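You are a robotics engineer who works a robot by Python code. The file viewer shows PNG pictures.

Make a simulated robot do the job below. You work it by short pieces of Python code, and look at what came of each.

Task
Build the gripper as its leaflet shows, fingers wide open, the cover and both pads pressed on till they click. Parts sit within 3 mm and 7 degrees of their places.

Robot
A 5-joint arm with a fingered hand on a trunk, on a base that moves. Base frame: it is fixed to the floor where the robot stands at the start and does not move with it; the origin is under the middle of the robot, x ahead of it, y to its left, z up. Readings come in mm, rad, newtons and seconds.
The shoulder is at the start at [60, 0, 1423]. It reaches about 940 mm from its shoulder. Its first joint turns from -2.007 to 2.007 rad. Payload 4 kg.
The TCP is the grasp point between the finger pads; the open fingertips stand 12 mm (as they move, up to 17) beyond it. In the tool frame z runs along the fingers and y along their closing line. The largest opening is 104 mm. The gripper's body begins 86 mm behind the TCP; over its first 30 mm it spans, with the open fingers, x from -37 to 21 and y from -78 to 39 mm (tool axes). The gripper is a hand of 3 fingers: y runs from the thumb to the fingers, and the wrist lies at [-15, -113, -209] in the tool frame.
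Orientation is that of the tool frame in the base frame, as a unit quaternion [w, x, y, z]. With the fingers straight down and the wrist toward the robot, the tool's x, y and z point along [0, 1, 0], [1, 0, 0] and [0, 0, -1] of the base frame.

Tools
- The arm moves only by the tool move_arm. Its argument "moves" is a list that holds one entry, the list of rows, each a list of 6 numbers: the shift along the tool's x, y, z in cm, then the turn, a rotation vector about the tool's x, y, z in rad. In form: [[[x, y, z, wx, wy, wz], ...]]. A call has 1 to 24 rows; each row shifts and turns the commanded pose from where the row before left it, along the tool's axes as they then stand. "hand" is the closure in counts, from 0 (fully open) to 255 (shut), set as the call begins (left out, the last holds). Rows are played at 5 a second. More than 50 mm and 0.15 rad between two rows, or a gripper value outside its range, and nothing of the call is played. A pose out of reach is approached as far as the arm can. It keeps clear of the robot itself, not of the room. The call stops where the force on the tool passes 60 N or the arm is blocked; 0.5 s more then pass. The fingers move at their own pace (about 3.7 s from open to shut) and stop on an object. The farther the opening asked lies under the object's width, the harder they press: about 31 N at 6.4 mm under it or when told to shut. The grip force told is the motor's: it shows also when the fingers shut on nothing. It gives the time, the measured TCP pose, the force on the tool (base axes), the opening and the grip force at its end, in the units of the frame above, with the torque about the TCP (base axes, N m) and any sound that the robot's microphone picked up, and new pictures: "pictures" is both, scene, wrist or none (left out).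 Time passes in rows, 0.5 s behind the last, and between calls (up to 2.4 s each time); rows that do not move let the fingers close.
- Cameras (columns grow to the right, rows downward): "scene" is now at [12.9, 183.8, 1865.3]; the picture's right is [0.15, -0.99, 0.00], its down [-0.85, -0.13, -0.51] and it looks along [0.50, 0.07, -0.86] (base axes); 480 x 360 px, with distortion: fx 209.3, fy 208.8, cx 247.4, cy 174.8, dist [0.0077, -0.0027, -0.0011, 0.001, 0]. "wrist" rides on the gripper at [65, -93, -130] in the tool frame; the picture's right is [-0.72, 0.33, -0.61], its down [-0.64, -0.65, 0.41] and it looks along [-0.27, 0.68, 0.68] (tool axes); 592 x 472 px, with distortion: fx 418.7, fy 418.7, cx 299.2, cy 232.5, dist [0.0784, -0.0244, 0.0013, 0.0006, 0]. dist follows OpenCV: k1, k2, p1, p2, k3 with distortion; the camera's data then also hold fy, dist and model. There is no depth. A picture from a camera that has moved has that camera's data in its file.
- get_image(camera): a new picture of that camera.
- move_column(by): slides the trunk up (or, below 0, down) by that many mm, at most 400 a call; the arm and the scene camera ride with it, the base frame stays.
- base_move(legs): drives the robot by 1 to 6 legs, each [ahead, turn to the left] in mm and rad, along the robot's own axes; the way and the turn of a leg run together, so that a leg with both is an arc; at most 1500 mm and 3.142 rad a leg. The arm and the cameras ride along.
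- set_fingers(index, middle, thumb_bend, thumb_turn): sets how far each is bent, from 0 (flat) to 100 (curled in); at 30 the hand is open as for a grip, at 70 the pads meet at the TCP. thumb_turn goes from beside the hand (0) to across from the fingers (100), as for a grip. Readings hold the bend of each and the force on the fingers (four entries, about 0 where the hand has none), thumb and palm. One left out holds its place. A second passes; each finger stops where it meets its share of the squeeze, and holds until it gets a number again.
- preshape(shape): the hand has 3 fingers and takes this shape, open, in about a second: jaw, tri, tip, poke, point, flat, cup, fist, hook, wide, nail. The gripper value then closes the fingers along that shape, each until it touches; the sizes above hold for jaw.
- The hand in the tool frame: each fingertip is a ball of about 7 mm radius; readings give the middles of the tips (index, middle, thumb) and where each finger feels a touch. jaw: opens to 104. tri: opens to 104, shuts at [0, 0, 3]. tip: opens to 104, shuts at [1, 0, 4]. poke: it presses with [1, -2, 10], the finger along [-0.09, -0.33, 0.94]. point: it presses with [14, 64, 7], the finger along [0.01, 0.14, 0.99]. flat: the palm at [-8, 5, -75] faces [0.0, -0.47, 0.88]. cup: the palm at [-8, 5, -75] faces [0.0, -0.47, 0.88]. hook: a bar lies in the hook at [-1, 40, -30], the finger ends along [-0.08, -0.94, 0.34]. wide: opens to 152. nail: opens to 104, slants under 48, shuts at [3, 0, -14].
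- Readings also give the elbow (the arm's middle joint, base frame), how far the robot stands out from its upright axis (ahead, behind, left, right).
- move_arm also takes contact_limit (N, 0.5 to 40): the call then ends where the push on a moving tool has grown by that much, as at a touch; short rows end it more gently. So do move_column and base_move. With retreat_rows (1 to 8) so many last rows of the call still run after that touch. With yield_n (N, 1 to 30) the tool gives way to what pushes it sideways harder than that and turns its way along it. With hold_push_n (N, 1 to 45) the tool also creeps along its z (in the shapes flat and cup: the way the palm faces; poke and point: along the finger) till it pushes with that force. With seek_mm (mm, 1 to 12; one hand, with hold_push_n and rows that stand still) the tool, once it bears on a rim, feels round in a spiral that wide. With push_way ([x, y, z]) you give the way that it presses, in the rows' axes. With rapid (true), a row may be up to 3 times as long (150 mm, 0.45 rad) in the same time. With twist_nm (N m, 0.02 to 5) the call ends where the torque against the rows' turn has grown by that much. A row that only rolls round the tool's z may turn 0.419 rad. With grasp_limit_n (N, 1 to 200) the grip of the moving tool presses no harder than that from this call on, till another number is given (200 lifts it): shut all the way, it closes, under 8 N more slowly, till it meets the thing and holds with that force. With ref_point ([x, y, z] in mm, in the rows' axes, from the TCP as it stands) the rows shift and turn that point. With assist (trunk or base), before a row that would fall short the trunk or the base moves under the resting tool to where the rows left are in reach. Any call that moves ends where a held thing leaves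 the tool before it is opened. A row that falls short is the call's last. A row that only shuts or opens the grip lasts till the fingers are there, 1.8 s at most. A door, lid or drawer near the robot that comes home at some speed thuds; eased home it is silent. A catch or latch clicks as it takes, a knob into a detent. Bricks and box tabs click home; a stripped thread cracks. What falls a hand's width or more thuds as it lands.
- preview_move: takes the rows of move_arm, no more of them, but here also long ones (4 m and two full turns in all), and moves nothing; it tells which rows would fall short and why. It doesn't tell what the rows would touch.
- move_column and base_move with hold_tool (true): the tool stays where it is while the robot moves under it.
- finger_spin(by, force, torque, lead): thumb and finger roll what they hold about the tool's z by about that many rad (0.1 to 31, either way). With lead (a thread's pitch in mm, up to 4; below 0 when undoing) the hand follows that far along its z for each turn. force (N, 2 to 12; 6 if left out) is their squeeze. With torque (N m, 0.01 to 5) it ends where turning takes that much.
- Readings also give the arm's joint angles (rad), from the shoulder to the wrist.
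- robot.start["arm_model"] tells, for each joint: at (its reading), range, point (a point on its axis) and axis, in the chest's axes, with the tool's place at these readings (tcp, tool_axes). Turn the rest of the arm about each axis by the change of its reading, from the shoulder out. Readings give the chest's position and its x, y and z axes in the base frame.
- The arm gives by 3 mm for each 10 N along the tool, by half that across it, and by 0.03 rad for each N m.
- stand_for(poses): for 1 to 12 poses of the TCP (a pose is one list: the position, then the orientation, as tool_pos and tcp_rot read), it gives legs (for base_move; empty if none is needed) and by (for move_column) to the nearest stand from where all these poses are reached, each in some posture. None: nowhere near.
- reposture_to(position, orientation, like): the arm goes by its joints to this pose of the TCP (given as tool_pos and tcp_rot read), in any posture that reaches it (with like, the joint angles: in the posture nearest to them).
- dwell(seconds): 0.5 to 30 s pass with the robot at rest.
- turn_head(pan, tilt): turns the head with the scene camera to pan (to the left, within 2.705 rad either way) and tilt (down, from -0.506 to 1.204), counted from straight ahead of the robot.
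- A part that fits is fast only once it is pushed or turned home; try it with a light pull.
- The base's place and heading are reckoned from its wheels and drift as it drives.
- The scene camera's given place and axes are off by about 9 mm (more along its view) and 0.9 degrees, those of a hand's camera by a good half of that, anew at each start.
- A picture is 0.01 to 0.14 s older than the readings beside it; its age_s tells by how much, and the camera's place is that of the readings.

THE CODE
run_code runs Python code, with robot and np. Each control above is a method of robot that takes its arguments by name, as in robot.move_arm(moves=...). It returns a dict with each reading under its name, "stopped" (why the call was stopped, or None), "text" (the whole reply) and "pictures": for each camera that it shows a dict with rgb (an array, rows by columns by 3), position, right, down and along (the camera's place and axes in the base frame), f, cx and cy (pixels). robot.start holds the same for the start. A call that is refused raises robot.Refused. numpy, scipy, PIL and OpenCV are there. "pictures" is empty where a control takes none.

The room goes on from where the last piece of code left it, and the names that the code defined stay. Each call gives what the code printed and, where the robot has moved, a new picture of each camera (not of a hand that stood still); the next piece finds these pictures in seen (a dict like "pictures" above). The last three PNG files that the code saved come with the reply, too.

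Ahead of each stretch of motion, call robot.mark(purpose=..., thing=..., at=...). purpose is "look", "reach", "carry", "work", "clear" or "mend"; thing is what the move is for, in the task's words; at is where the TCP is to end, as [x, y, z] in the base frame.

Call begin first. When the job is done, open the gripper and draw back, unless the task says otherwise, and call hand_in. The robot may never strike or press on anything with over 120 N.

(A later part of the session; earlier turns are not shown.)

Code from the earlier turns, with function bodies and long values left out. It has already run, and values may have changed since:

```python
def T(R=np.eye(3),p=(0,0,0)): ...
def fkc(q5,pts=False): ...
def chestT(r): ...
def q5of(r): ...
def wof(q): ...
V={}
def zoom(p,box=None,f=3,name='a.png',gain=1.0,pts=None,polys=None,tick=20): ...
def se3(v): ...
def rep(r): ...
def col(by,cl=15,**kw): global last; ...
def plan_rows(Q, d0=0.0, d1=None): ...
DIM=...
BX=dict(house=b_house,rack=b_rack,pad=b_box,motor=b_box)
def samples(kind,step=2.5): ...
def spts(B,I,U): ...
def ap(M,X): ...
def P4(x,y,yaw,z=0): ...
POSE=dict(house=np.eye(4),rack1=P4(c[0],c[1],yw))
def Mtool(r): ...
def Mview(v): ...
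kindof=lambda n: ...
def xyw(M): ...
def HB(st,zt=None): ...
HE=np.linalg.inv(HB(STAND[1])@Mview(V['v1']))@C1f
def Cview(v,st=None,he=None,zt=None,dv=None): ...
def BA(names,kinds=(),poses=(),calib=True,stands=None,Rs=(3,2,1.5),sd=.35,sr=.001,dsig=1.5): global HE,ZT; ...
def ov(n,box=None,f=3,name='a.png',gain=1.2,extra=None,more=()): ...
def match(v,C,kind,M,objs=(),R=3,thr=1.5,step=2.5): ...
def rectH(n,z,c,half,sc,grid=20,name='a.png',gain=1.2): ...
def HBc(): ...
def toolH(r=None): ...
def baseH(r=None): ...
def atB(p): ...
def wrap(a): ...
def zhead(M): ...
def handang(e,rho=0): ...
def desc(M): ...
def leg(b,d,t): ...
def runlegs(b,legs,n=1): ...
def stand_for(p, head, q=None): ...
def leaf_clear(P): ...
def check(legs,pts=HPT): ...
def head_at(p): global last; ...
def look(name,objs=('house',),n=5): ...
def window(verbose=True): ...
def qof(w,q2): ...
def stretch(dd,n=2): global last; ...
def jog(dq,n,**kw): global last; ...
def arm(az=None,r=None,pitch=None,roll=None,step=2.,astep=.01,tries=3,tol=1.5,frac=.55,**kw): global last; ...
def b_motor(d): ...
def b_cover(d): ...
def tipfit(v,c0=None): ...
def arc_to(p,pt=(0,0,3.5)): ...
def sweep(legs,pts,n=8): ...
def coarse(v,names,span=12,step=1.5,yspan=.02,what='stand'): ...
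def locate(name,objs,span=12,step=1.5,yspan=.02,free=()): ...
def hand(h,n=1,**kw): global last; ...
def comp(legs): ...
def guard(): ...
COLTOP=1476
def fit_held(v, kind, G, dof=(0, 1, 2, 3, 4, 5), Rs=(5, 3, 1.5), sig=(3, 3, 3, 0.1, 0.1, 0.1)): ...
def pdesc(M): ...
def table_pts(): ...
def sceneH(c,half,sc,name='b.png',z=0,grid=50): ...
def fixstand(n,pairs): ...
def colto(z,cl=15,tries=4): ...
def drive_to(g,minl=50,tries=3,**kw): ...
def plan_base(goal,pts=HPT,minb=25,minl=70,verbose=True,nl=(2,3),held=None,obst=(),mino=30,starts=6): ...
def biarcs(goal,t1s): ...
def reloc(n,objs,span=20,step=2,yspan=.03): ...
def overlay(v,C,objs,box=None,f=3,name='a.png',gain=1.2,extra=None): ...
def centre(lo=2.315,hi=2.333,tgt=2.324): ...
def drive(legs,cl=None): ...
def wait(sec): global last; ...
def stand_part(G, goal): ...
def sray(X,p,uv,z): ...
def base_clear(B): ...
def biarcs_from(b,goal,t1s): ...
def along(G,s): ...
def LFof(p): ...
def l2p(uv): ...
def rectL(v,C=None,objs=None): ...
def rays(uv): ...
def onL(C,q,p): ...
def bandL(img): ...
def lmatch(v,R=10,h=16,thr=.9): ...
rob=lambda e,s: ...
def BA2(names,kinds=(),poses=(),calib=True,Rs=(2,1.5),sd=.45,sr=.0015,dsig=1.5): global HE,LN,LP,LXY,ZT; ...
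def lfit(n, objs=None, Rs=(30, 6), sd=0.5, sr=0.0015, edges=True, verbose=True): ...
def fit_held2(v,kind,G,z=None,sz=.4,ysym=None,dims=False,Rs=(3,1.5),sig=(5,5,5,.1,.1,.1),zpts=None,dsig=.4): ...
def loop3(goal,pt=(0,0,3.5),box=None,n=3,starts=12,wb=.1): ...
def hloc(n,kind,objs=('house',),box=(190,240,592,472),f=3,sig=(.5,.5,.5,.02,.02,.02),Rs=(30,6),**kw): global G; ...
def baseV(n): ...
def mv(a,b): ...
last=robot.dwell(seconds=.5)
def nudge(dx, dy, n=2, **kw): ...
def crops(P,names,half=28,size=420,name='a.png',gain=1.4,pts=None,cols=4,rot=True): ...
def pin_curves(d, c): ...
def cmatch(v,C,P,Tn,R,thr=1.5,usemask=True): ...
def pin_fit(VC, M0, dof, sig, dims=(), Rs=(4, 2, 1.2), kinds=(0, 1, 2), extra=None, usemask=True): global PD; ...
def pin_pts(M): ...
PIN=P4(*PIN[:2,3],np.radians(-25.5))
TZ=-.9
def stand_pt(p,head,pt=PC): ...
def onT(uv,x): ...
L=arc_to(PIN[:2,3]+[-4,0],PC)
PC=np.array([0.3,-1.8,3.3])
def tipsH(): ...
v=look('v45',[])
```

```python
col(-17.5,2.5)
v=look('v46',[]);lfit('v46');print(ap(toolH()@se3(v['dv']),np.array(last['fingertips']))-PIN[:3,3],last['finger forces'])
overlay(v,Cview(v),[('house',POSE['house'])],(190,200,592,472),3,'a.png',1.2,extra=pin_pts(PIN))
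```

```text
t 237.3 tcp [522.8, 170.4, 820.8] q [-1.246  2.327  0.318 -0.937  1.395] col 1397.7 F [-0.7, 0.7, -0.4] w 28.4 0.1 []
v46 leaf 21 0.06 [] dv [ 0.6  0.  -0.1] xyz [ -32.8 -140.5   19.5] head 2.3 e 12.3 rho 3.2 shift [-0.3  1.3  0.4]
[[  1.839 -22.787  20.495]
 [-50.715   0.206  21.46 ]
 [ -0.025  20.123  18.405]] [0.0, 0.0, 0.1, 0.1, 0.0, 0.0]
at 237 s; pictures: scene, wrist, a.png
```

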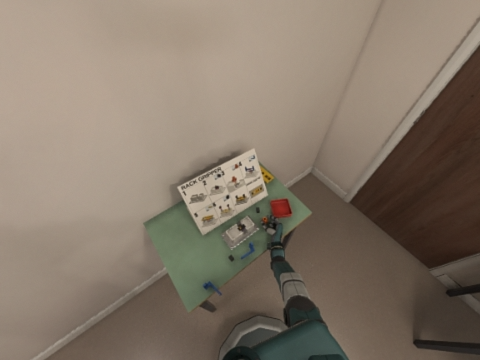

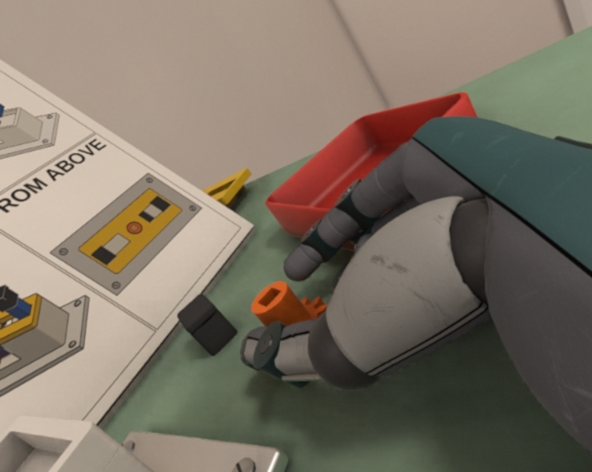

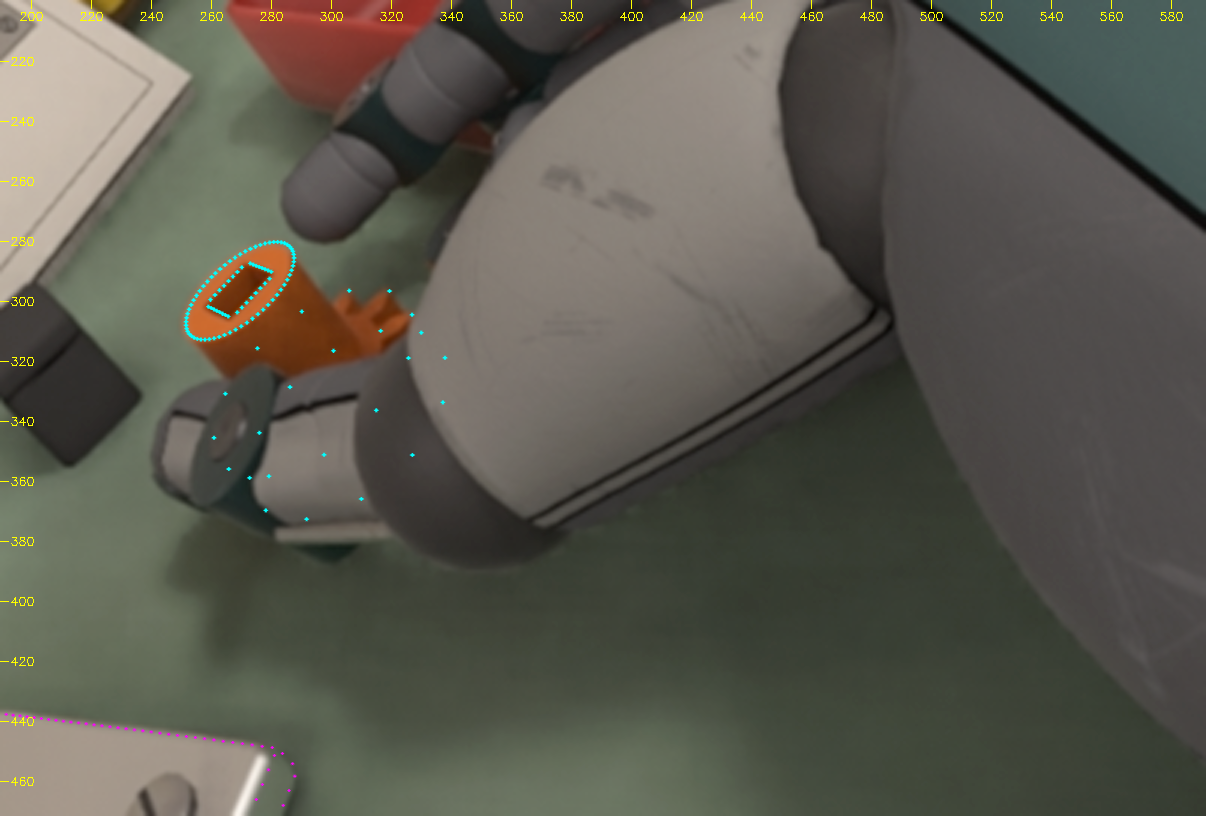

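```python
hand(255,2)
v=look('v47',[]);lfit('v47');MT=toolH()@se3(v['dv'])
Mp=pin_fit([(v,Cview(v))],PIN,range(6),(3,3,.3,.1,.1,.1),usemask=False,extra=lambda M:[(M[2,3]-TZ)/.2]);print(pdesc(Mp))
GP0=np.linalg.inv(MT)@Mp
robot.mark(purpose='carry',thing='pinion',at=atB([-3,-3,64]))
colto(COLTOP)
v=look('v48',[]);lfit('v48')
GP=pin_fit([(v,HE)],GP0,range(6),(.5,.5,.5,.1,.1,.1),usemask=False,Rs=(2.5,1.2));print(pdesc(toolH()@se3(v['dv'])@GP),ap(np.linalg.inv(GP),np.array(last['fingertips']))[[0,2]])
overlay(v,HE,[('house',P4(0,0,0,900))],(230,250,350,370),8,'a.png',1.4,extra=pin_pts(GP))
```

```text
t 239.0 tcp [523.0, 170.4, 820.9] q [-1.246  2.327  0.318 -0.937  1.395] col 1397.8 F [0.6, -0.1, 0.3] w 16.1 12.3 ['mean force: [-0.16, 0.14, 0.0]', 'touch: [[0.6, 11.7, 2.4], -, [0.0, -6.9, 2.9]]']
   [[-0.5, 15.3, 3.6], [-7.6, -3.8, -53.5], [0.2, -11.2, 1.4]] [10.1, 0.1, 0.0, 0.0, 10.2, 0.0]
v47 leaf 21 0.05 [] dv [ 0.7  0.  -0.1] xyz [ -32.7 -140.7   19.6] head 2.3 e 12.3 rho 3.2 shift [ 0.1 -0.1  0.3]
pin fit [-0.733 -1.672 -0.076 -0.117  0.    -0.036] +- [0.438 0.23  0.172 0.023 0.018 0.055] 37 0.34
xyz [ -32.3 -141.9   -0.8] tilt(x,y) [3. 6.] yaw -27.6
t 244.4 tcp [522.1, 170.4, 897.9] q [-1.246  2.33   0.312 -0.935  1.395] col 1476.1 F [-0.2, 0.5, 0.7] w 15.0 12.1 ['touch: [[1.3, 10.0, 2.9], -, [-1.4, -8.0, 2.5]]']
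v48 leaf 52 0.05 [] dv [ 0.  0. -0.] xyz [ -33.  -140.7   97.4] head 2.4 e 12.4 rho 3.2 shift [-1.   0.   0.9]
pin fit [ 0.234  0.053  0.441  0.02  -0.027 -0.007] +- [0.441 0.182 0.24  0.021 0.014 0.064] 36 0.24
xyz [ -31.7 -141.9   77.3] tilt(x,y) [1.2 5.7] yaw -27.7 [[  9.112 -11.639  18.916]
 [ -6.063  11.147  18.877]]
at 244 s; pictures: scene, wrist, a.png
```

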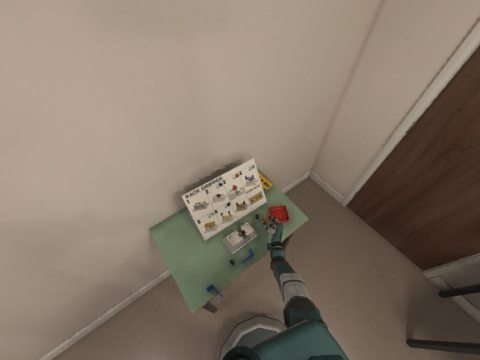

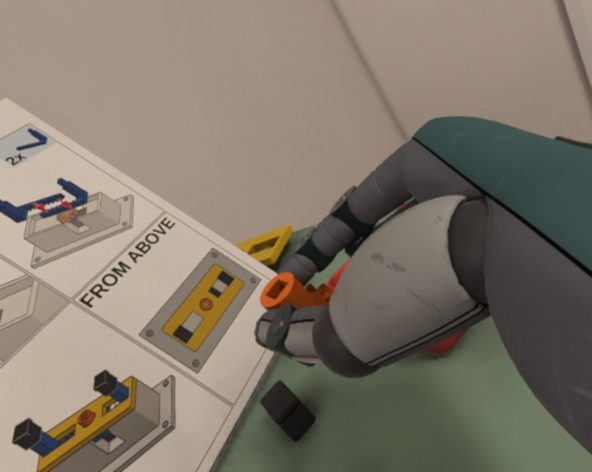

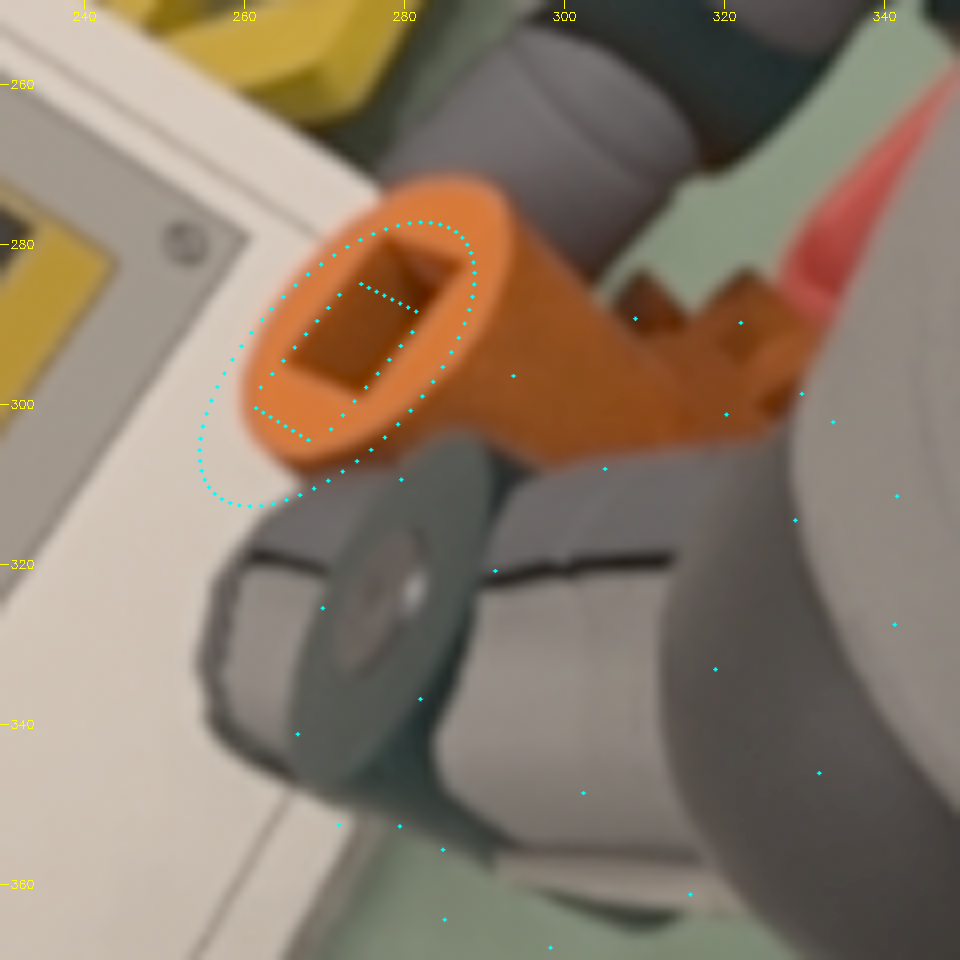

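```python
v=V['v47'];MT=Cview(v)@np.linalg.inv(HE)
Mp=pin_fit([(v,Cview(v))],T(p=(.3,-4.5,0))@PIN,range(6),(3,3,.3,.05,.05,.1),usemask=False,extra=lambda M:[(M[2,3]-TZ)/.2]);print(pdesc(Mp))
GP0=np.linalg.inv(MT)@Mp
overlay(v,HE,[('house',P4(0,0,0,900))],(230,250,350,370),8,'b.png',1.4,extra=pin_pts(GP0))
v=V['v48']
GP=pin_fit([(v,HE)],GP0,range(6),(.3,.3,.3,.1,.1,.1),usemask=False,Rs=(2.5,1.2));print(pdesc(toolH()@se3(v['dv'])@GP),ap(np.linalg.inv(GP),np.array(last['fingertips']))[[0,2]])
overlay(v,HE,[('house',P4(0,0,0,900))],(230,250,350,370),8,'a.png',1.4,extra=pin_pts(GP))
```

```text
pin fit [-0.872 -2.57  -0.018 -0.012 -0.003 -0.022] +- [0.341 0.126 0.16  0.01  0.007 0.042] 92 0.16
xyz [ -31.5 -145.3   -0.9] tilt(x,y) [0.2 0.7] yaw -26.7
pin fit [-0.189  0.339 -0.514 -0.07  -0.033  0.03 ] +- [0.265 0.15  0.142 0.03  0.013 0.07 ] 43 0.14
xyz [ -30.8 -146.5   76.4] tilt(x,y) [0.2 5.1] yaw -25.0 [[ 6.001 -7.997 20.347]
 [-8.073 15.484 20.071]]
at 244 s; pictures: b.png, a.png
```

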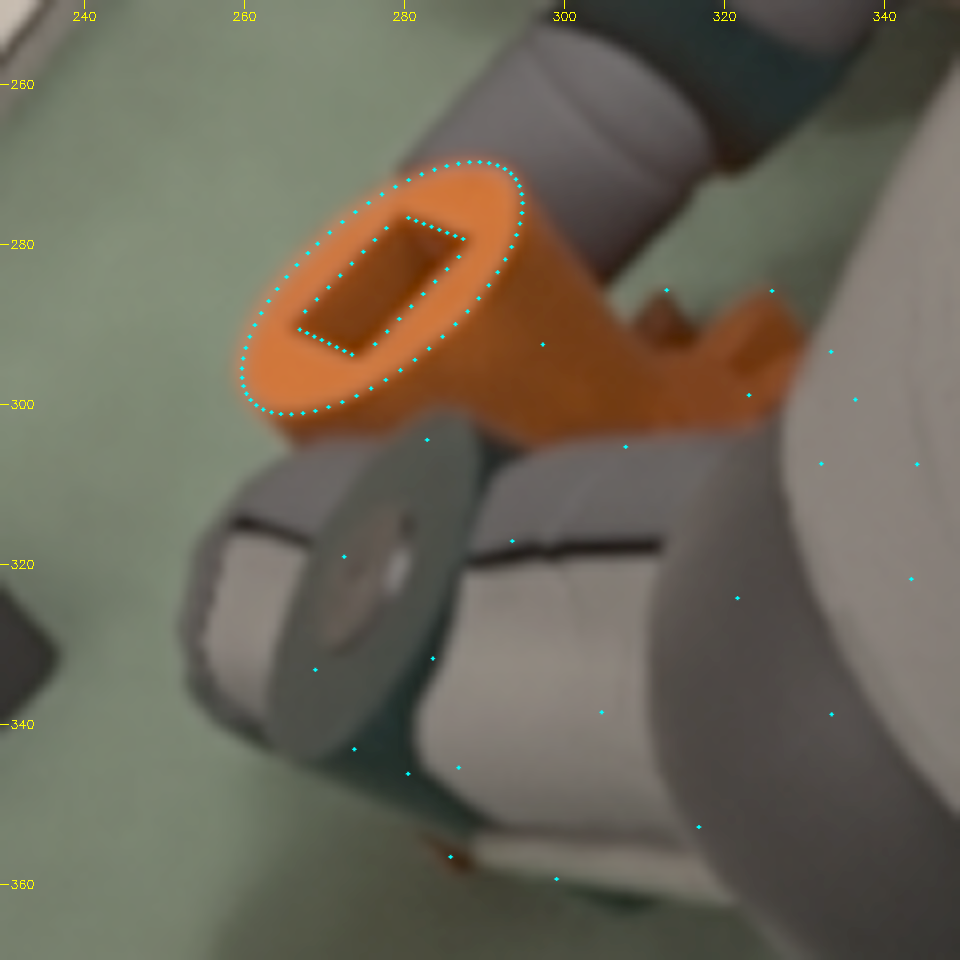

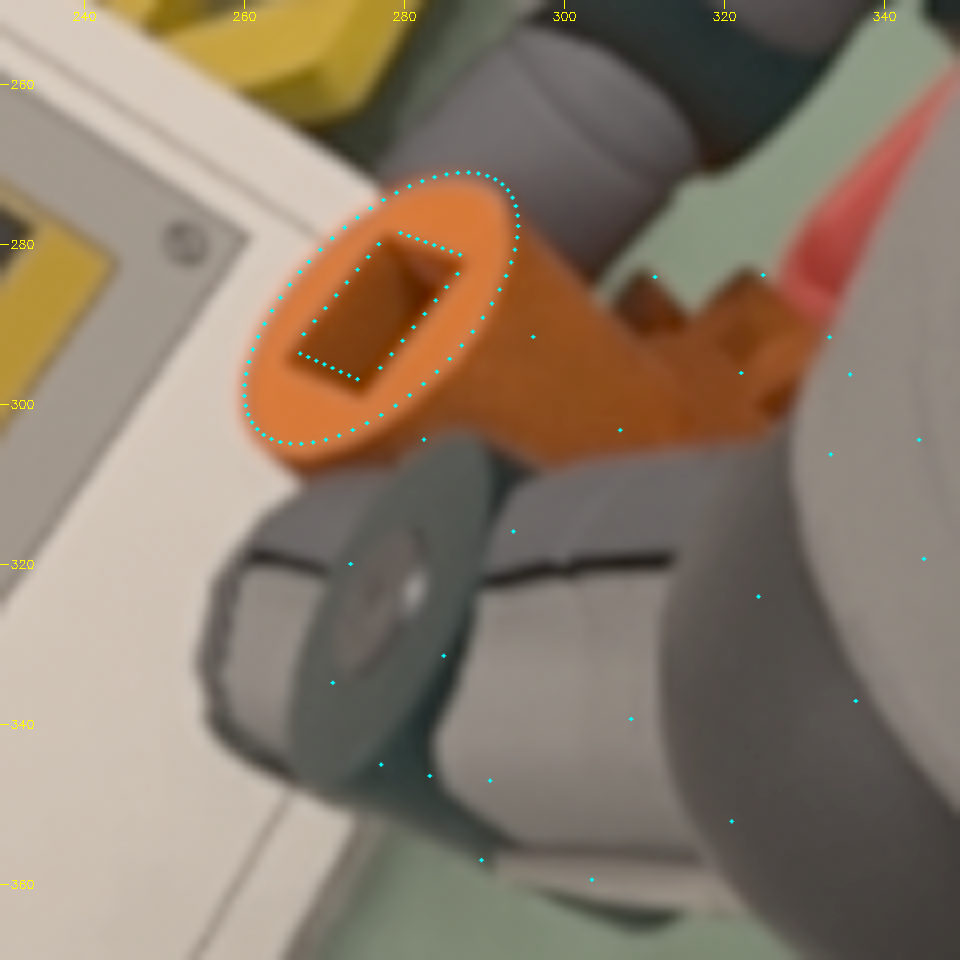

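```python
c0=ap(GP0,[0,0,20])[0];ray=(c0-HE[:3,3])/np.linalg.norm(c0-HE[:3,3]);print(c0)
def pin_held(v,G,Rs=(3,2,1.2)):
    return pin_fit([(v,HE)],G,range(6),(2,2,2,.2,.2,.2),usemask=False,Rs=Rs,extra=lambda M:[(ap(M,[0,0,20])[0][0]-c0[0]+.3)/.25])
for i in range(2): GP=pin_held(v,GP)
print(pdesc(toolH()@se3(v['dv'])@GP),ap(GP,[0,0,20]))
overlay(v,HE,[('house',P4(0,0,0,900))],(230,250,350,370),8,'a.png',1.4,extra=pin_pts(GP))
print(wof(q5of(last)),[handang(12.3,r) for r in (3.3,0,-3.5)])
```

```text
[-0.313  4.466  2.226]
pin fit [-0.455  0.398  0.16  -0.037 -0.014  0.007] +- [0.558 0.145 0.306 0.009 0.008 0.041] 107 0.19
pin fit [-0.037  0.005  0.024  0.001  0.001  0.003] +- [0.55  0.138 0.317 0.009 0.008 0.041] 107 0.19
xyz [ -31.1 -146.7   76.6] tilt(x,y) [0.4 7.3] yaw -24.3 [[-0.689  3.463  2.051]]
[   1.246  423.144 -554.084    1.707    1.395] [array([4.719, 1.579]), array([4.699, 1.554]), array([4.726, 1.59 ])]
at 244 s; pictures: a.png
```

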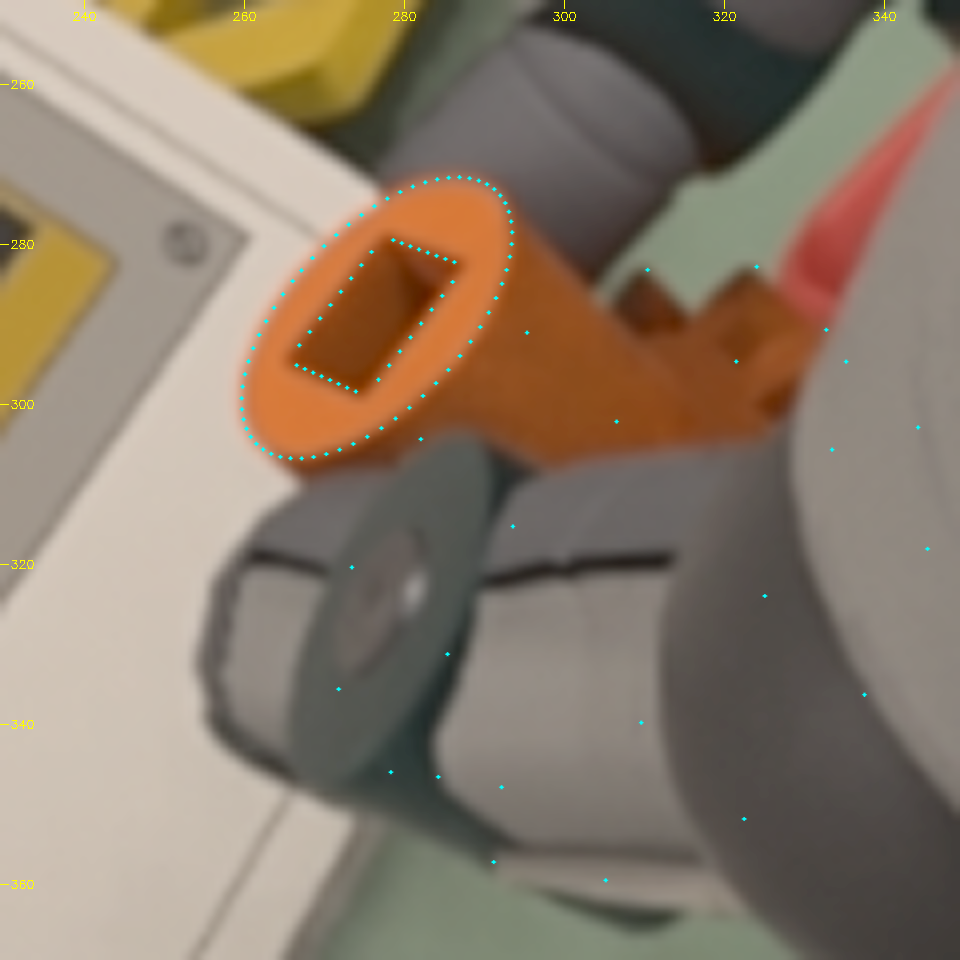

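```python
def wrist_to(e,rho,astep=.012):
    w=wof(q5of(last));t=handang(np.radians(e),np.radians(rho));d=t-w[3:];print('wrist',d.round(3))
    ok=jog([0,0,0,d[0],d[1]],int(np.clip(np.ceil(np.linalg.norm(d)/astep),2,24)));print(desc(toolH()));return ok
wrist_to(12.3,-2)
print(pdesc(toolH()@GP))
st=stand_part(GP,(0,-.4,0));print(baseH(),st)
for L in biarcs(st,np.arange(-.3,.8,.1)):
    S=sweep(L,PC[None],8)[:,0]
    print('  ',L.round(3).tolist(),np.round(check(L)),S.min(0).round(0),S.max(0).round(0))
```

```text
wrist [0.056 0.073]
t 245.5 tcp [523.2, 171.3, 896.7] q [-1.248  2.334  0.305 -0.923  1.403] col 1476.1 F [-0.2, -0.6, -0.2] w 15.5 11.5 ['touch: [[0.6, 10.3, 3.0], -, [-0.4, -8.2, 3.0]]', "stopped in row 4: the arm was blocked (arm near the robot's body); the commanded pose is now the measured one"]
xyz [ -32.6 -139.4   95.3] head 2.4 e 12.4 rho 2.6
xyz [ -30.8 -145.2   74.5] tilt(x,y) [0.5 6.7] yaw -24.3
[-571.752  269.769   -1.868] [-663.669  155.545   -1.445]
   [[299.402, -0.3], [-162.607, 0.724]] [ 96. 110.] [-303. -548.   95.] [-2.  7. 95.]
   [[329.969, -0.2], [-195.986, 0.624]] [ 96. 110.] [-249. -541.   95.] [-2.  7. 95.]
   [[359.886, -0.1], [-228.691, 0.524]] [ 96. 110.] [-195. -528.   95.] [-2.  7. 95.]
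   [[389.153, 0.0], [-260.728, 0.424]] [ 96. 110.] [-144. -510.   95.] [-2.  7. 95.]
   [[417.771, 0.1], [-292.105, 0.324]] [ 96. 110.] [ -94. -486.   95.] [-2.  7. 95.]
   [[445.74, 0.2], [-322.827, 0.224]] [ 96. 110.] [ -48. -458.   95.] [-2.  7. 95.]
   [[473.058, 0.3], [-352.897, 0.124]] [ 96. 107.] [ -31. -425.   95.] [ 4.  7. 95.]
   [[499.721, 0.4], [-382.317, 0.024]] [96. 91.] [ -29. -388.   95.] [38.  7. 95.]
   [[525.725, 0.5], [-411.088, -0.076]] [96. 70.] [ -29. -347.   95.] [75.  7. 95.]
   [[551.064, 0.6], [-439.21, -0.176]] [94. 41.] [ -29. -303.   95.] [107.   7.  95.]
   [[575.73, 0.7], [-466.681, -0.276]] [66.  5.] [ -29. -256.   95.] [135.   7.  95.]
at 246 s; pictures: scene, wrist
```

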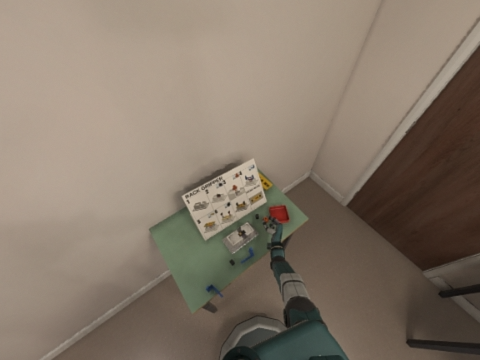

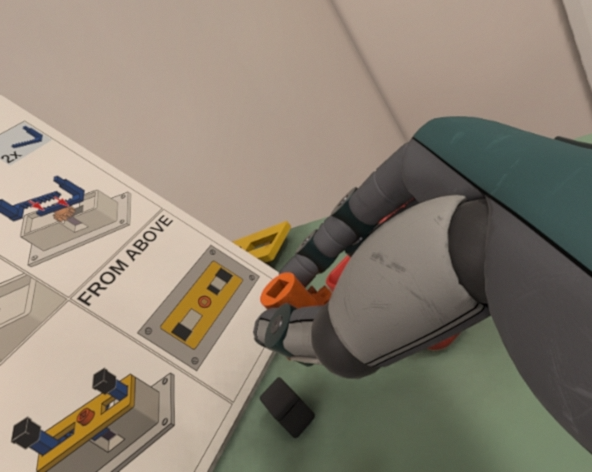

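```python
def wrist_to(e,rho,astep=.01,q2=2.322,tries=3):
    global last
    for it in range(tries):
        q=q5of(last);w=wof(q);t=handang(np.radians(e),np.radians(rho));d=t-w[3:]
        if np.linalg.norm(d)<.012: break
        n=int(np.clip(np.ceil(np.linalg.norm(d)/astep),3,24));a=q2-q[1];print('wrist',d.round(3),n)
        Q=[q+np.array([0,a,-2.1*a,1.1*a,0])*min(1,(i+1)/2)+np.r_[0,0,0,d]*(i+1)/n for i in range(n)]
        last=robot.move_arm(moves=[plan_rows(Q)],pictures='none');rep(last)
    print(desc(toolH()))
wrist_to(12.3,-2,tries=2)
print(pdesc(toolH()@GP))
```

```text
wrist [0.047 0.065] 9
t 246.8 tcp [522.4, 172.3, 894.8] q [-1.248  2.309  0.353 -0.932  1.422] col 1476.1 F [0.6, -1.0, -0.7] w 14.7 12.5 ['touch: [[0.2, 10.4, 2.8], -, [0.4, -7.5, 2.5]]', "stopped in row 5: the arm was blocked (arm near the robot's body); the commanded pose is now the measured one"]
wrist [0.033 0.046] 6
t 247.9 tcp [522.9, 170.6, 893.5] q [-1.248  2.295  0.38  -0.935  1.431] col 1476.1 F [-0.2, 0.3, 1.1] w 14.6 12.7 ['touch: [[0.6, 10.1, 2.3], -, [-0.6, -7.1, 3.3]]', "stopped in row 4: the arm was blocked (arm near the robot's body); the commanded pose is now the measured one"]
xyz [ -33.6 -139.    92.3] head 2.2 e 12.6 rho 0.5
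xyz [ -31.9 -144.    71.3] tilt(x,y) [0.8 4.6] yaw -24.6
at 248 s; pictures: scene, wrist
```

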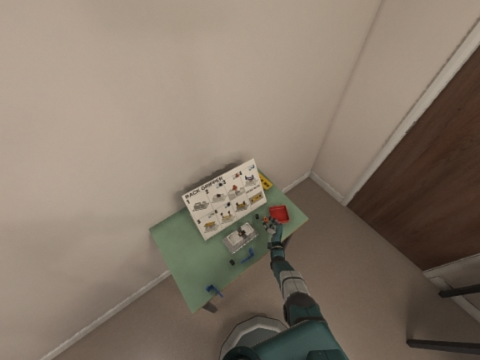

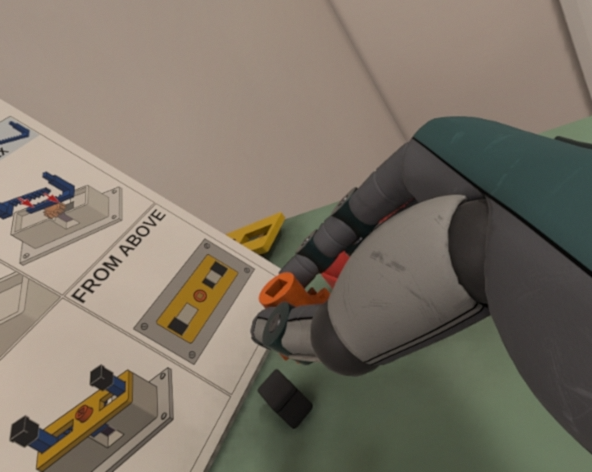

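```python
centre()
v=look('v49',[]);lfit('v49');GP=pin_held(v,GP);print(pdesc(toolH()@GP))
st=stand_part(GP,(0,-.4,np.radians(1.5)));L=list(biarcs(st,[.2]))[0];print(L,check(L))
drive(L)
def ploc(n,objs=('house','motor'),Rs=(30,6),box=(190,240,592,472),f=3):
    global GP
    v=look(n,list(objs));lfit(n,Rs=Rs);GP=pin_held(v,GP,(2,1.2));M=toolH()@se3(v['dv'])@GP;print(pdesc(M))
    ov(n,box,f,'a.png',1.2,extra=pin_pts(M));return M
M=ploc('v50',Rs=(60,6));print(arc_to((0,-.4),GP[:3,3]))
```

```text
t 248.5 tcp [523.0, 170.7, 893.3] q [-1.248  2.3    0.37  -0.93   1.431] col 1476.1 F [1.0, 0.4, -0.8] w 14.6 12.0 ['touch: [[0.5, 10.0, 3.7], -, [-0.6, -8.4, 2.6]]']
t 249.0 tcp [523.1, 170.6, 893.4] q [-1.248  2.3    0.368 -0.93   1.431] col 1476.1 F [0.1, 0.6, -0.9] w 14.6 11.9 ['touch: [[0.0, 10.1, 3.3], -, [0.1, -8.0, 2.5]]']
v49 leaf 47 0.06 [] dv [-0.1 -0.   0. ] xyz [ -33.  -139.8   92.9] head 2.1 e 12.5 rho 0.5 shift [-0.1 -0.3 -1.8]
pin fit [ 1.146  0.091 -0.125  0.089  0.034 -0.027] +- [0.543 0.134 0.312 0.009 0.008 0.041] 107 0.16
xyz [ -30.1 -143.3   71.9] tilt(x,y) [ 0.3 -0.8] yaw -26.3
[[ 446.844    0.2  ]
 [-281.548    0.285]] (np.float64(95.06988842607007), np.float64(104.7646518735917))
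t 249.5 tcp [523.1, 170.6, 893.4] q [-1.248  2.3    0.368 -0.93   1.431] col 1476.1 F [-0.1, -0.4, 0.3] w 14.6 12.1 ['touch: [[0.0, 10.6, 2.8], -, [-0.2, -7.6, 3.3]]']
t 250.0 tcp [523.1, 170.6, 893.4] q [-1.248  2.3    0.368 -0.93   1.431] col 1476.1 F [-0.1, -0.3, -0.3] w 14.6 11.7 ['touch: [[0.4, 10.0, 3.0], -, [-0.3, -7.6, 2.8]]']
t 254.6 tcp [486.0, 307.6, 894.8] q [-1.248  2.306  0.358 -0.923  1.431] col 1475.8 F [-0.4, 0.2, -0.1] w 14.2 12.0 ['touch: [[0.7, 10.1, 3.1], -, [-0.3, -6.8, 3.2]]']
  base want [-671.488  113.52    -1.385] odom [-668.964  117.44    -1.394] xyz [-5.4 -1.4 91.7] head 29.3 e 12.6 rho 0.5
v50 leaf 127 0.06 [('house', 137, 0.34)] dv [ 1.5  0.  -0.3] xyz [-4.8  4.2 93.3] head 30.2 e 12.5 rho 0.5 shift [ 0.6  5.6 14.7]
pin fit [-0.166 -0.161 -0.092 -0.019 -0.003  0.004] +- [0.582 0.157 0.297 0.009 0.007 0.04 ] 106 0.17
xyz [-0.6  2.  72. ] tilt(x,y) [0.4 0.5] yaw 2.0
arc [2.991 0.001] final head 30.233431122933787
[array([2.991, 0.001])]
at 255 s; pictures: scene, wrist, a.png
```

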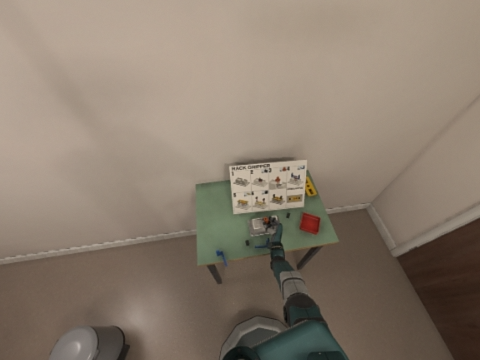

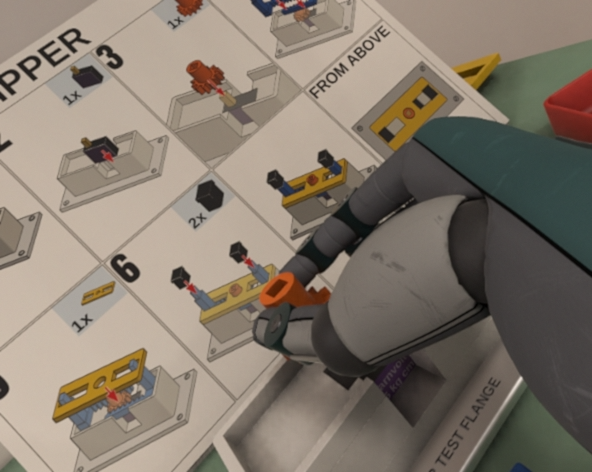

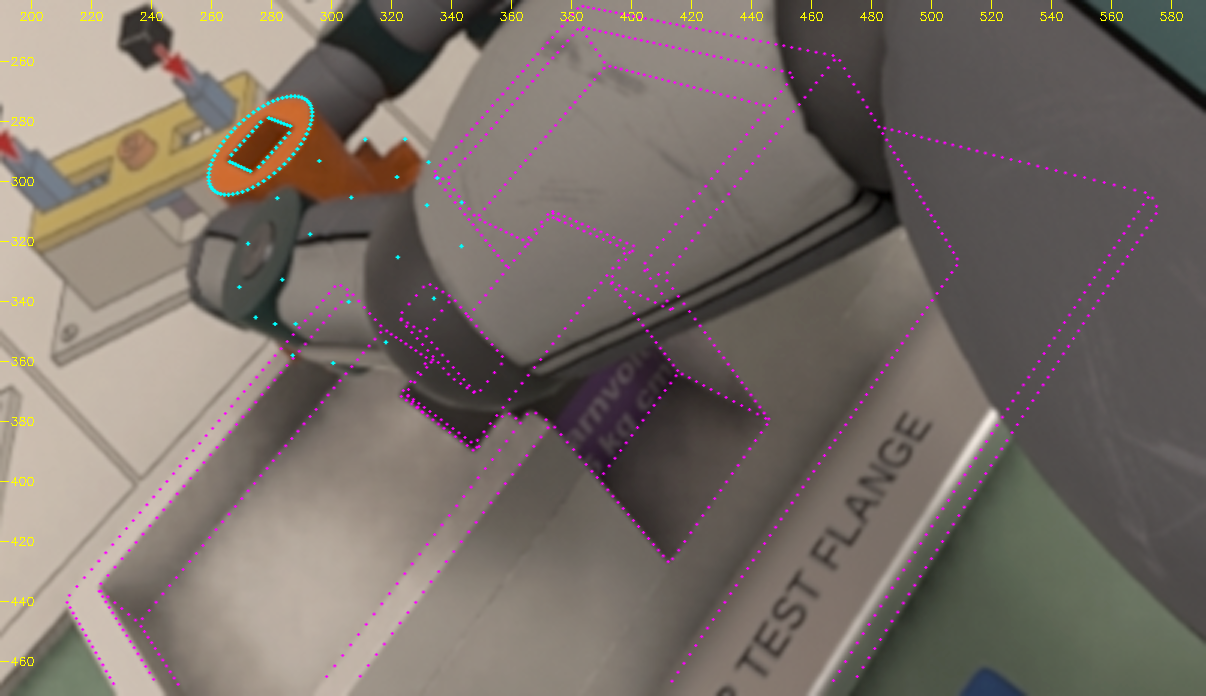

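```python
def box_pts(kind,M,step=1.):
    I,U,A=samples(kind,step);return ap(M,spts(BX[kind](DIM[kind]),I,U))
P=box_pts('motor',POSE['motor']);P=P[abs(P[:,2]-42.37)<.1]
Ph=box_pts('house',np.eye(4));Ph=Ph[abs(Ph[:,2]-DIM['house'][8])<.05]
crops([0,3,42.3],['v43','v50'],half=17,size=850,gain=2.,pts=np.r_[P,Ph],cols=2)
print(DIM['motor'],window())
```

```text
window -1 .#..####.#####.#.##...## 2.3045
window 1 ......#.#..........#.... 2.315
[ 9.431 19.323 36.173  3.481  9.521 51.847] [np.float64(2.3045), np.float64(2.315)]
at 255 s; pictures: scene, wrist, a.png
```

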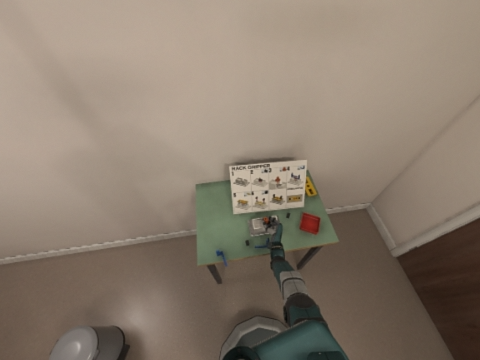

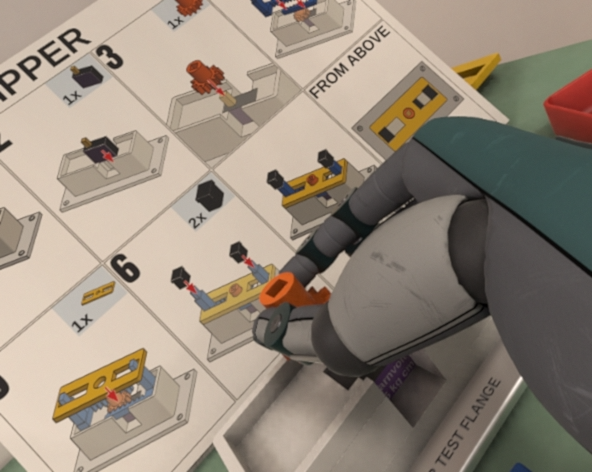

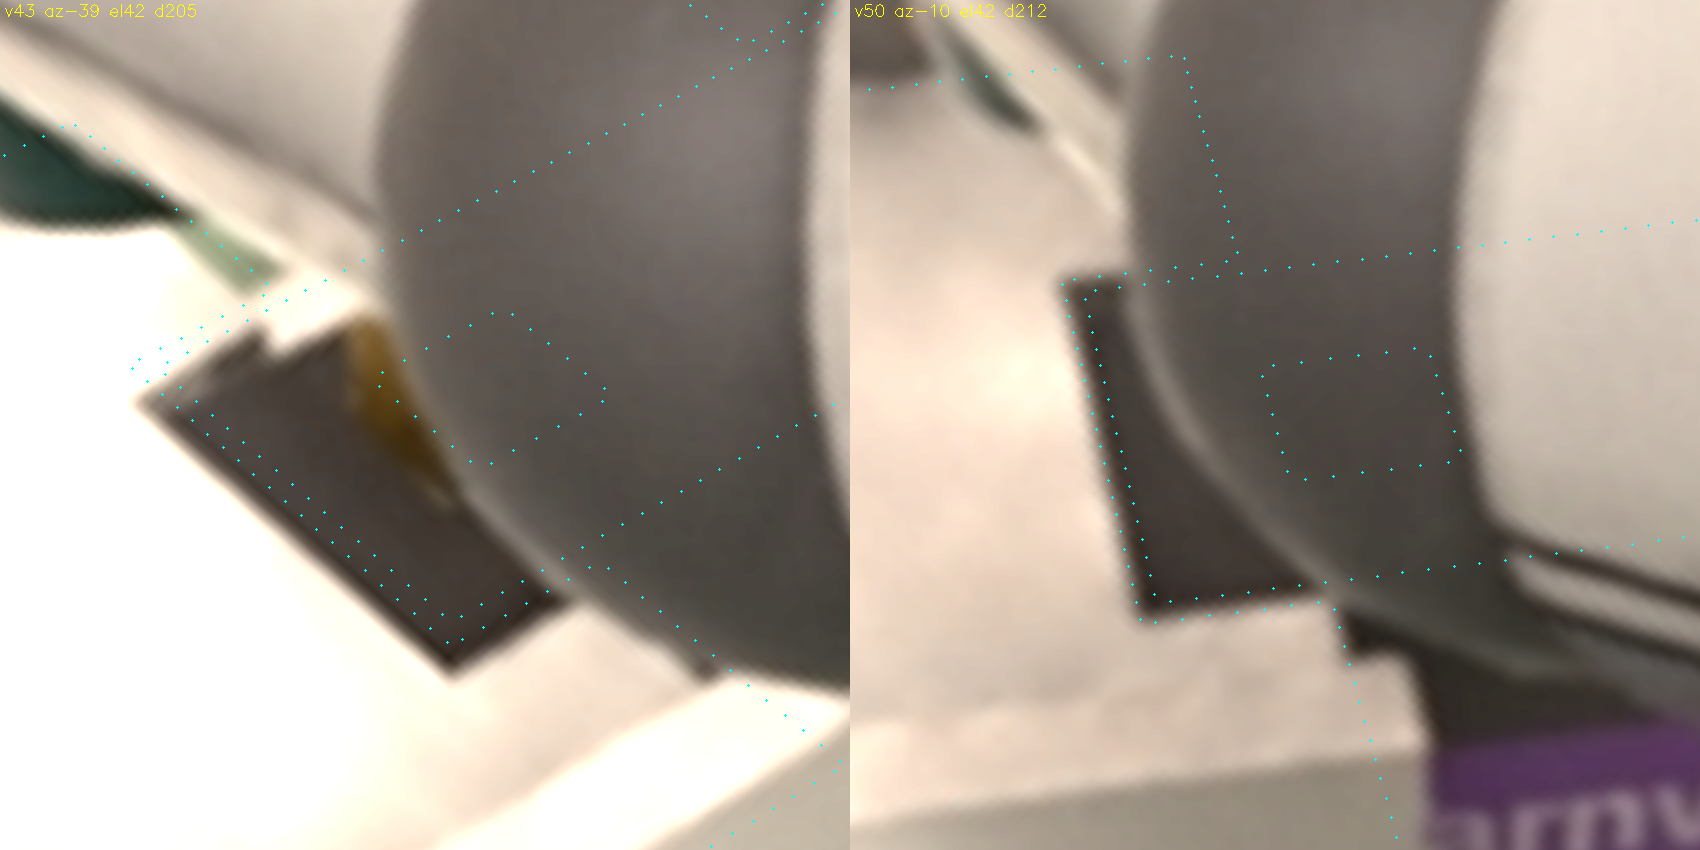

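```python
stretch(.6)
colto(last['chest position'][2]-10,2)
Mp=toolH()@GP;print(pdesc(Mp));nudge(-Mp[0,3],-Mp[1,3])
M=ploc('v51')
```

```text
t 255.0 tcp [487.2, 306.3, 894.0] q [-1.248  2.306  0.358 -0.923  1.431] col 1476.5 F [-0.7, 0.3, 0.5] w 14.2 12.1 ['touch: [[-0.1, 10.0, 3.0], -, [-0.5, -7.5, 2.3]]']
t 256.3 tcp [488.3, 306.1, 883.4] q [-1.248  2.307  0.353 -0.922  1.431] col 1465.6 F [-0.1, 1.3, -0.4] w 14.2 11.7 ['touch: [[0.1, 10.1, 2.0], -, [0.3, -7.2, 2.8]]']
xyz [ 0.7  0.7 61.2] tilt(x,y) [0.4 0.5] yaw 2.0
nudge [0.001 0.001] dz -0.5
t 256.7 tcp [485.6, 305.2, 883.9] q [-1.248  2.302  0.367 -0.929  1.431] col 1465.7 F [0.4, -0.6, 0.0] w 14.2 12.1 ['touch: [[0.3, 9.9, 3.4], -, [-0.2, -7.2, 3.3]]']
v51 leaf 130 0.07 [('house', 135, 0.45)] dv [ 0.5  0.  -0.1] xyz [-5.5  3.  82. ] head 30.1 e 12.5 rho 0.4 shift [-0.5 -0.2 -1. ]
pin fit [-0.117 -0.005  0.012 -0.001  0.005 -0.   ] +- [0.574 0.15  0.298 0.009 0.007 0.04 ] 105 0.17
xyz [-1.6  0.7 60.8] tilt(x,y) [0.8 0.5] yaw 2.0
at 257 s; pictures: scene, wrist, a.png
```

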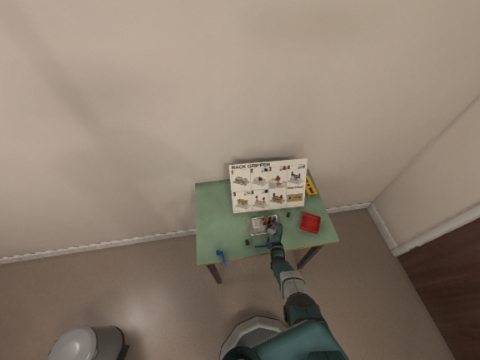

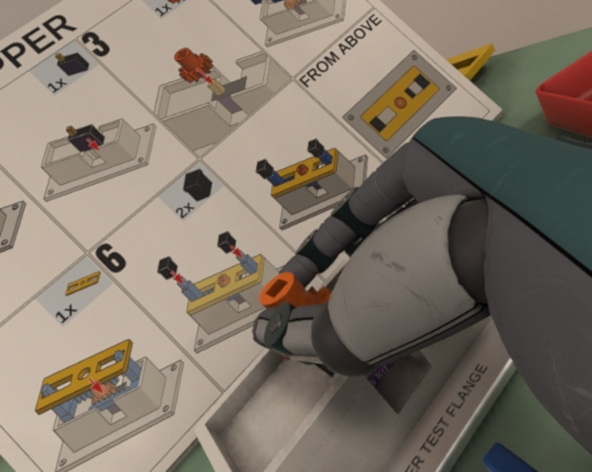

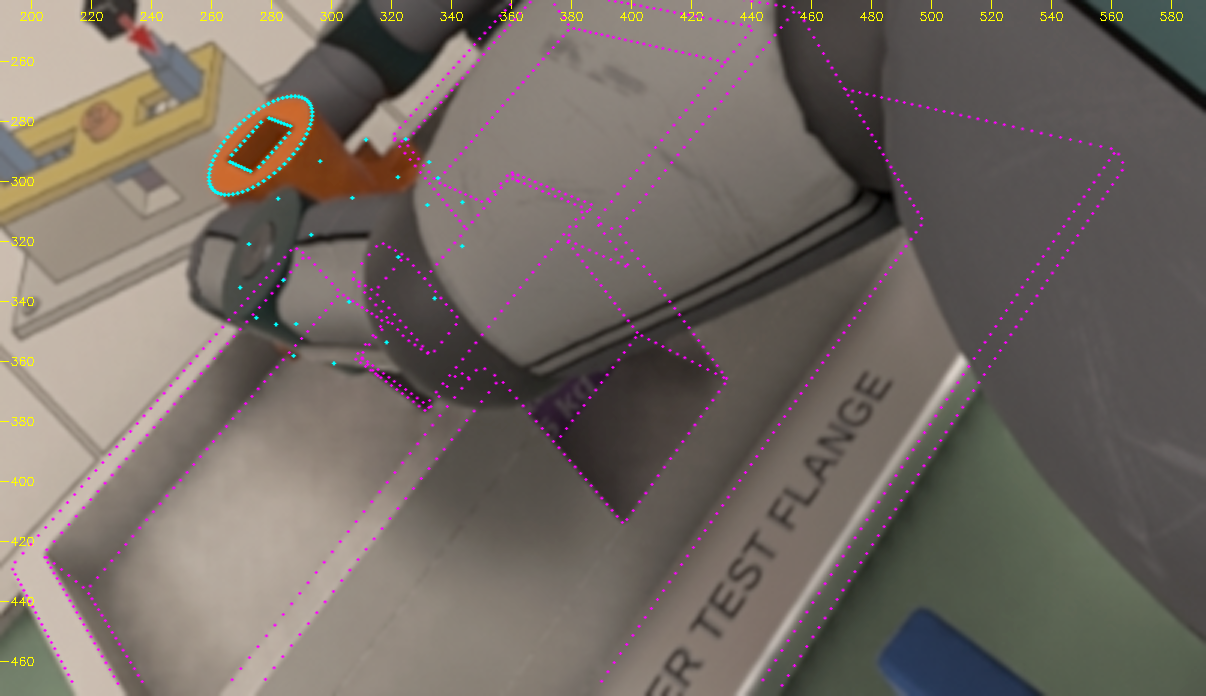

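```python
def nudge(dx,dy,n=2,q2=2.322,**kw):
    global last
    q=q5of(last);X=HBc()@chestT(last);f=lambda d:(X@fkc(q+d))[:3,3]
    A=np.array([[1,0,0,0,0],[0,1,0,-1,0]],float);J=np.array([(f(a*1e-4)-f(a*0))/1e-4 for a in A]).T
    dq=q2-q[1];dd=float(np.clip(dq*348*(q[2]-dq-.215)*.85,-.6,.6));M,P=fkc(q,True);u=X[:3,:3]@(P[3]-P[1]);u/=np.linalg.norm(u)
    c=np.linalg.solve(J[:2],np.array([dx,dy])-dd*u[:2]);print('nudge',c.round(4),'dz %.1f'%(J[2]@c+dd*u[2]))
    last=robot.move_arm(moves=[plan_rows([q+c@A*(i+1)/n for i in range(n)],dd/2,dd)],pictures='none',**kw);rep(last)
nudge(-M[0,3],-M[1,3])
M=ploc('v51')
if np.abs(M[:2,3]).max()<.6:
    col(-14,2);M=ploc('v52')
```

```text
nudge [ 0.001 -0.002] dz 0.5
t 257.2 tcp [485.9, 305.3, 884.3] q [-1.248  2.302  0.365 -0.929  1.431] col 1465.7 F [0.3, 0.3, 0.1] w 14.2 12.3 ['touch: [[-0.8, 10.1, 3.5], -, [0.2, -6.6, 2.9]]']
v51 leaf 129 0.07 [('house', 137, 0.48)] dv [ 0.1  0.  -0. ] xyz [-5.2  2.9 82.4] head 30.1 e 12.5 rho 0.5 shift [-0.3 -0.  -0. ]
pin fit [ 0.002  0.003  0.    -0.    -0.    -0.002] +- [0.58  0.152 0.298 0.009 0.007 0.04 ] 105 0.18
xyz [-1.2  0.6 61.2] tilt(x,y) [0.7 0.6] yaw 1.8
at 257 s; pictures: scene, wrist, a.png
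```

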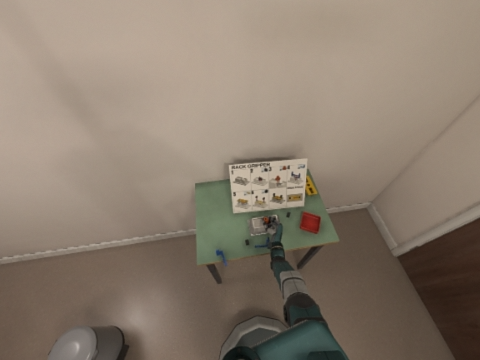

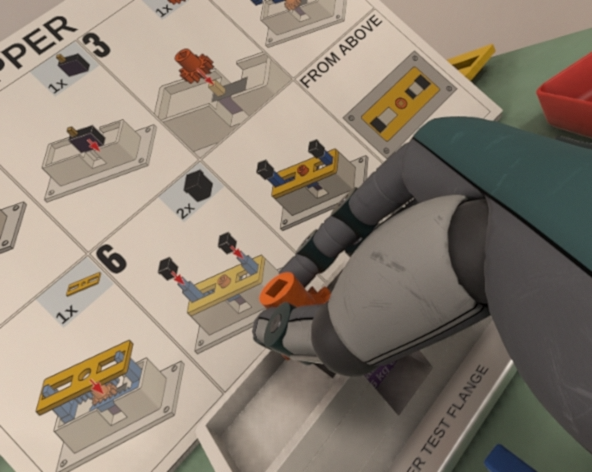

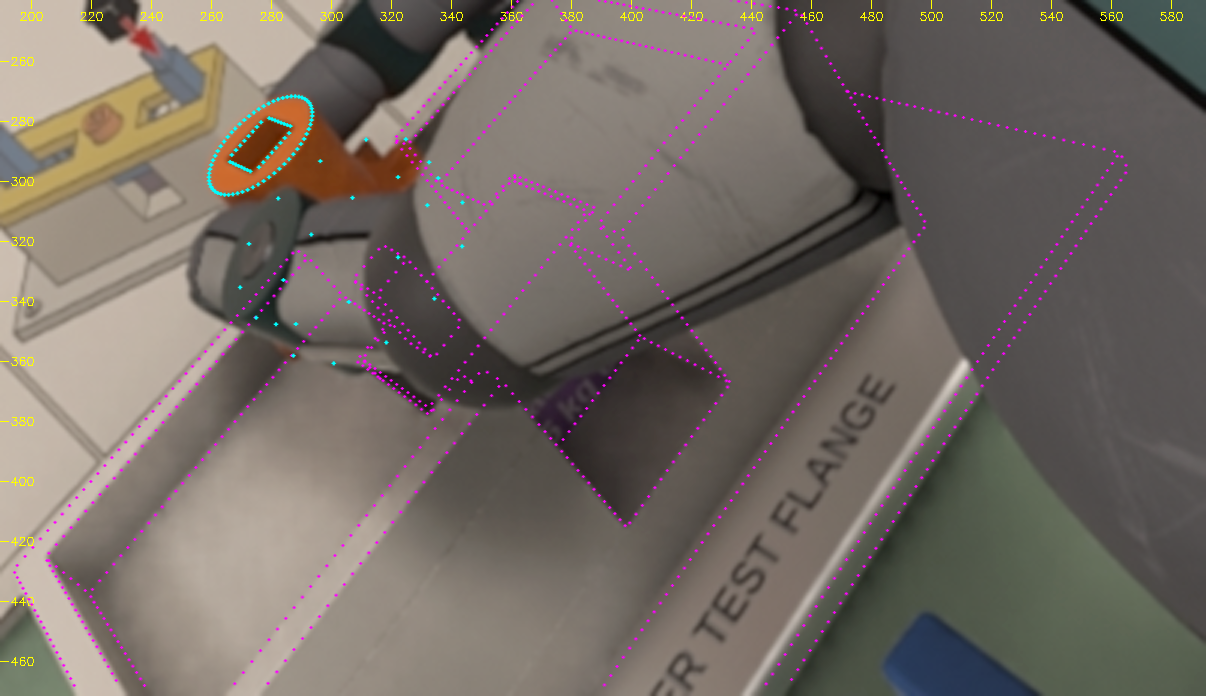

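```python
robot.mark(purpose='work',thing='pinion',at=atB([-4,2,66]))
col(-14,1.5);M=ploc('v52');print(last['finger forces'])
```

```text
t 257.9 tcp [485.9, 305.3, 884.4] q [-1.248  2.302  0.365 -0.929  1.431] col 1465.7 F [-0.2, 0.1, -0.1] w 14.2 12.1 ['touch: [[-0.6, 10.1, 3.7], -, [-0.3, -7.3, 3.2]]', "stopped: the arm was blocked (arm near the robot's body); the commanded pose is now the measured one"]
v52 leaf 130 0.07 [('house', 130, 0.47)] dv [ 0.2  0.  -0. ] xyz [-5.2  2.9 82.5] head 30.1 e 12.5 rho 0.5 shift [ 0.1 -0.  -0.1]
pin fit [-0.023  0.006  0.007  0.     0.    -0.001] +- [0.58  0.15  0.298 0.009 0.007 0.04 ] 105 0.17
xyz [-1.2  0.6 61.3] tilt(x,y) [0.7 0.6] yaw 1.8
[9.5, 0.0, 0.1, 0.0, 9.7, 0.0]
at 258 s; pictures: scene, wrist, a.png
```

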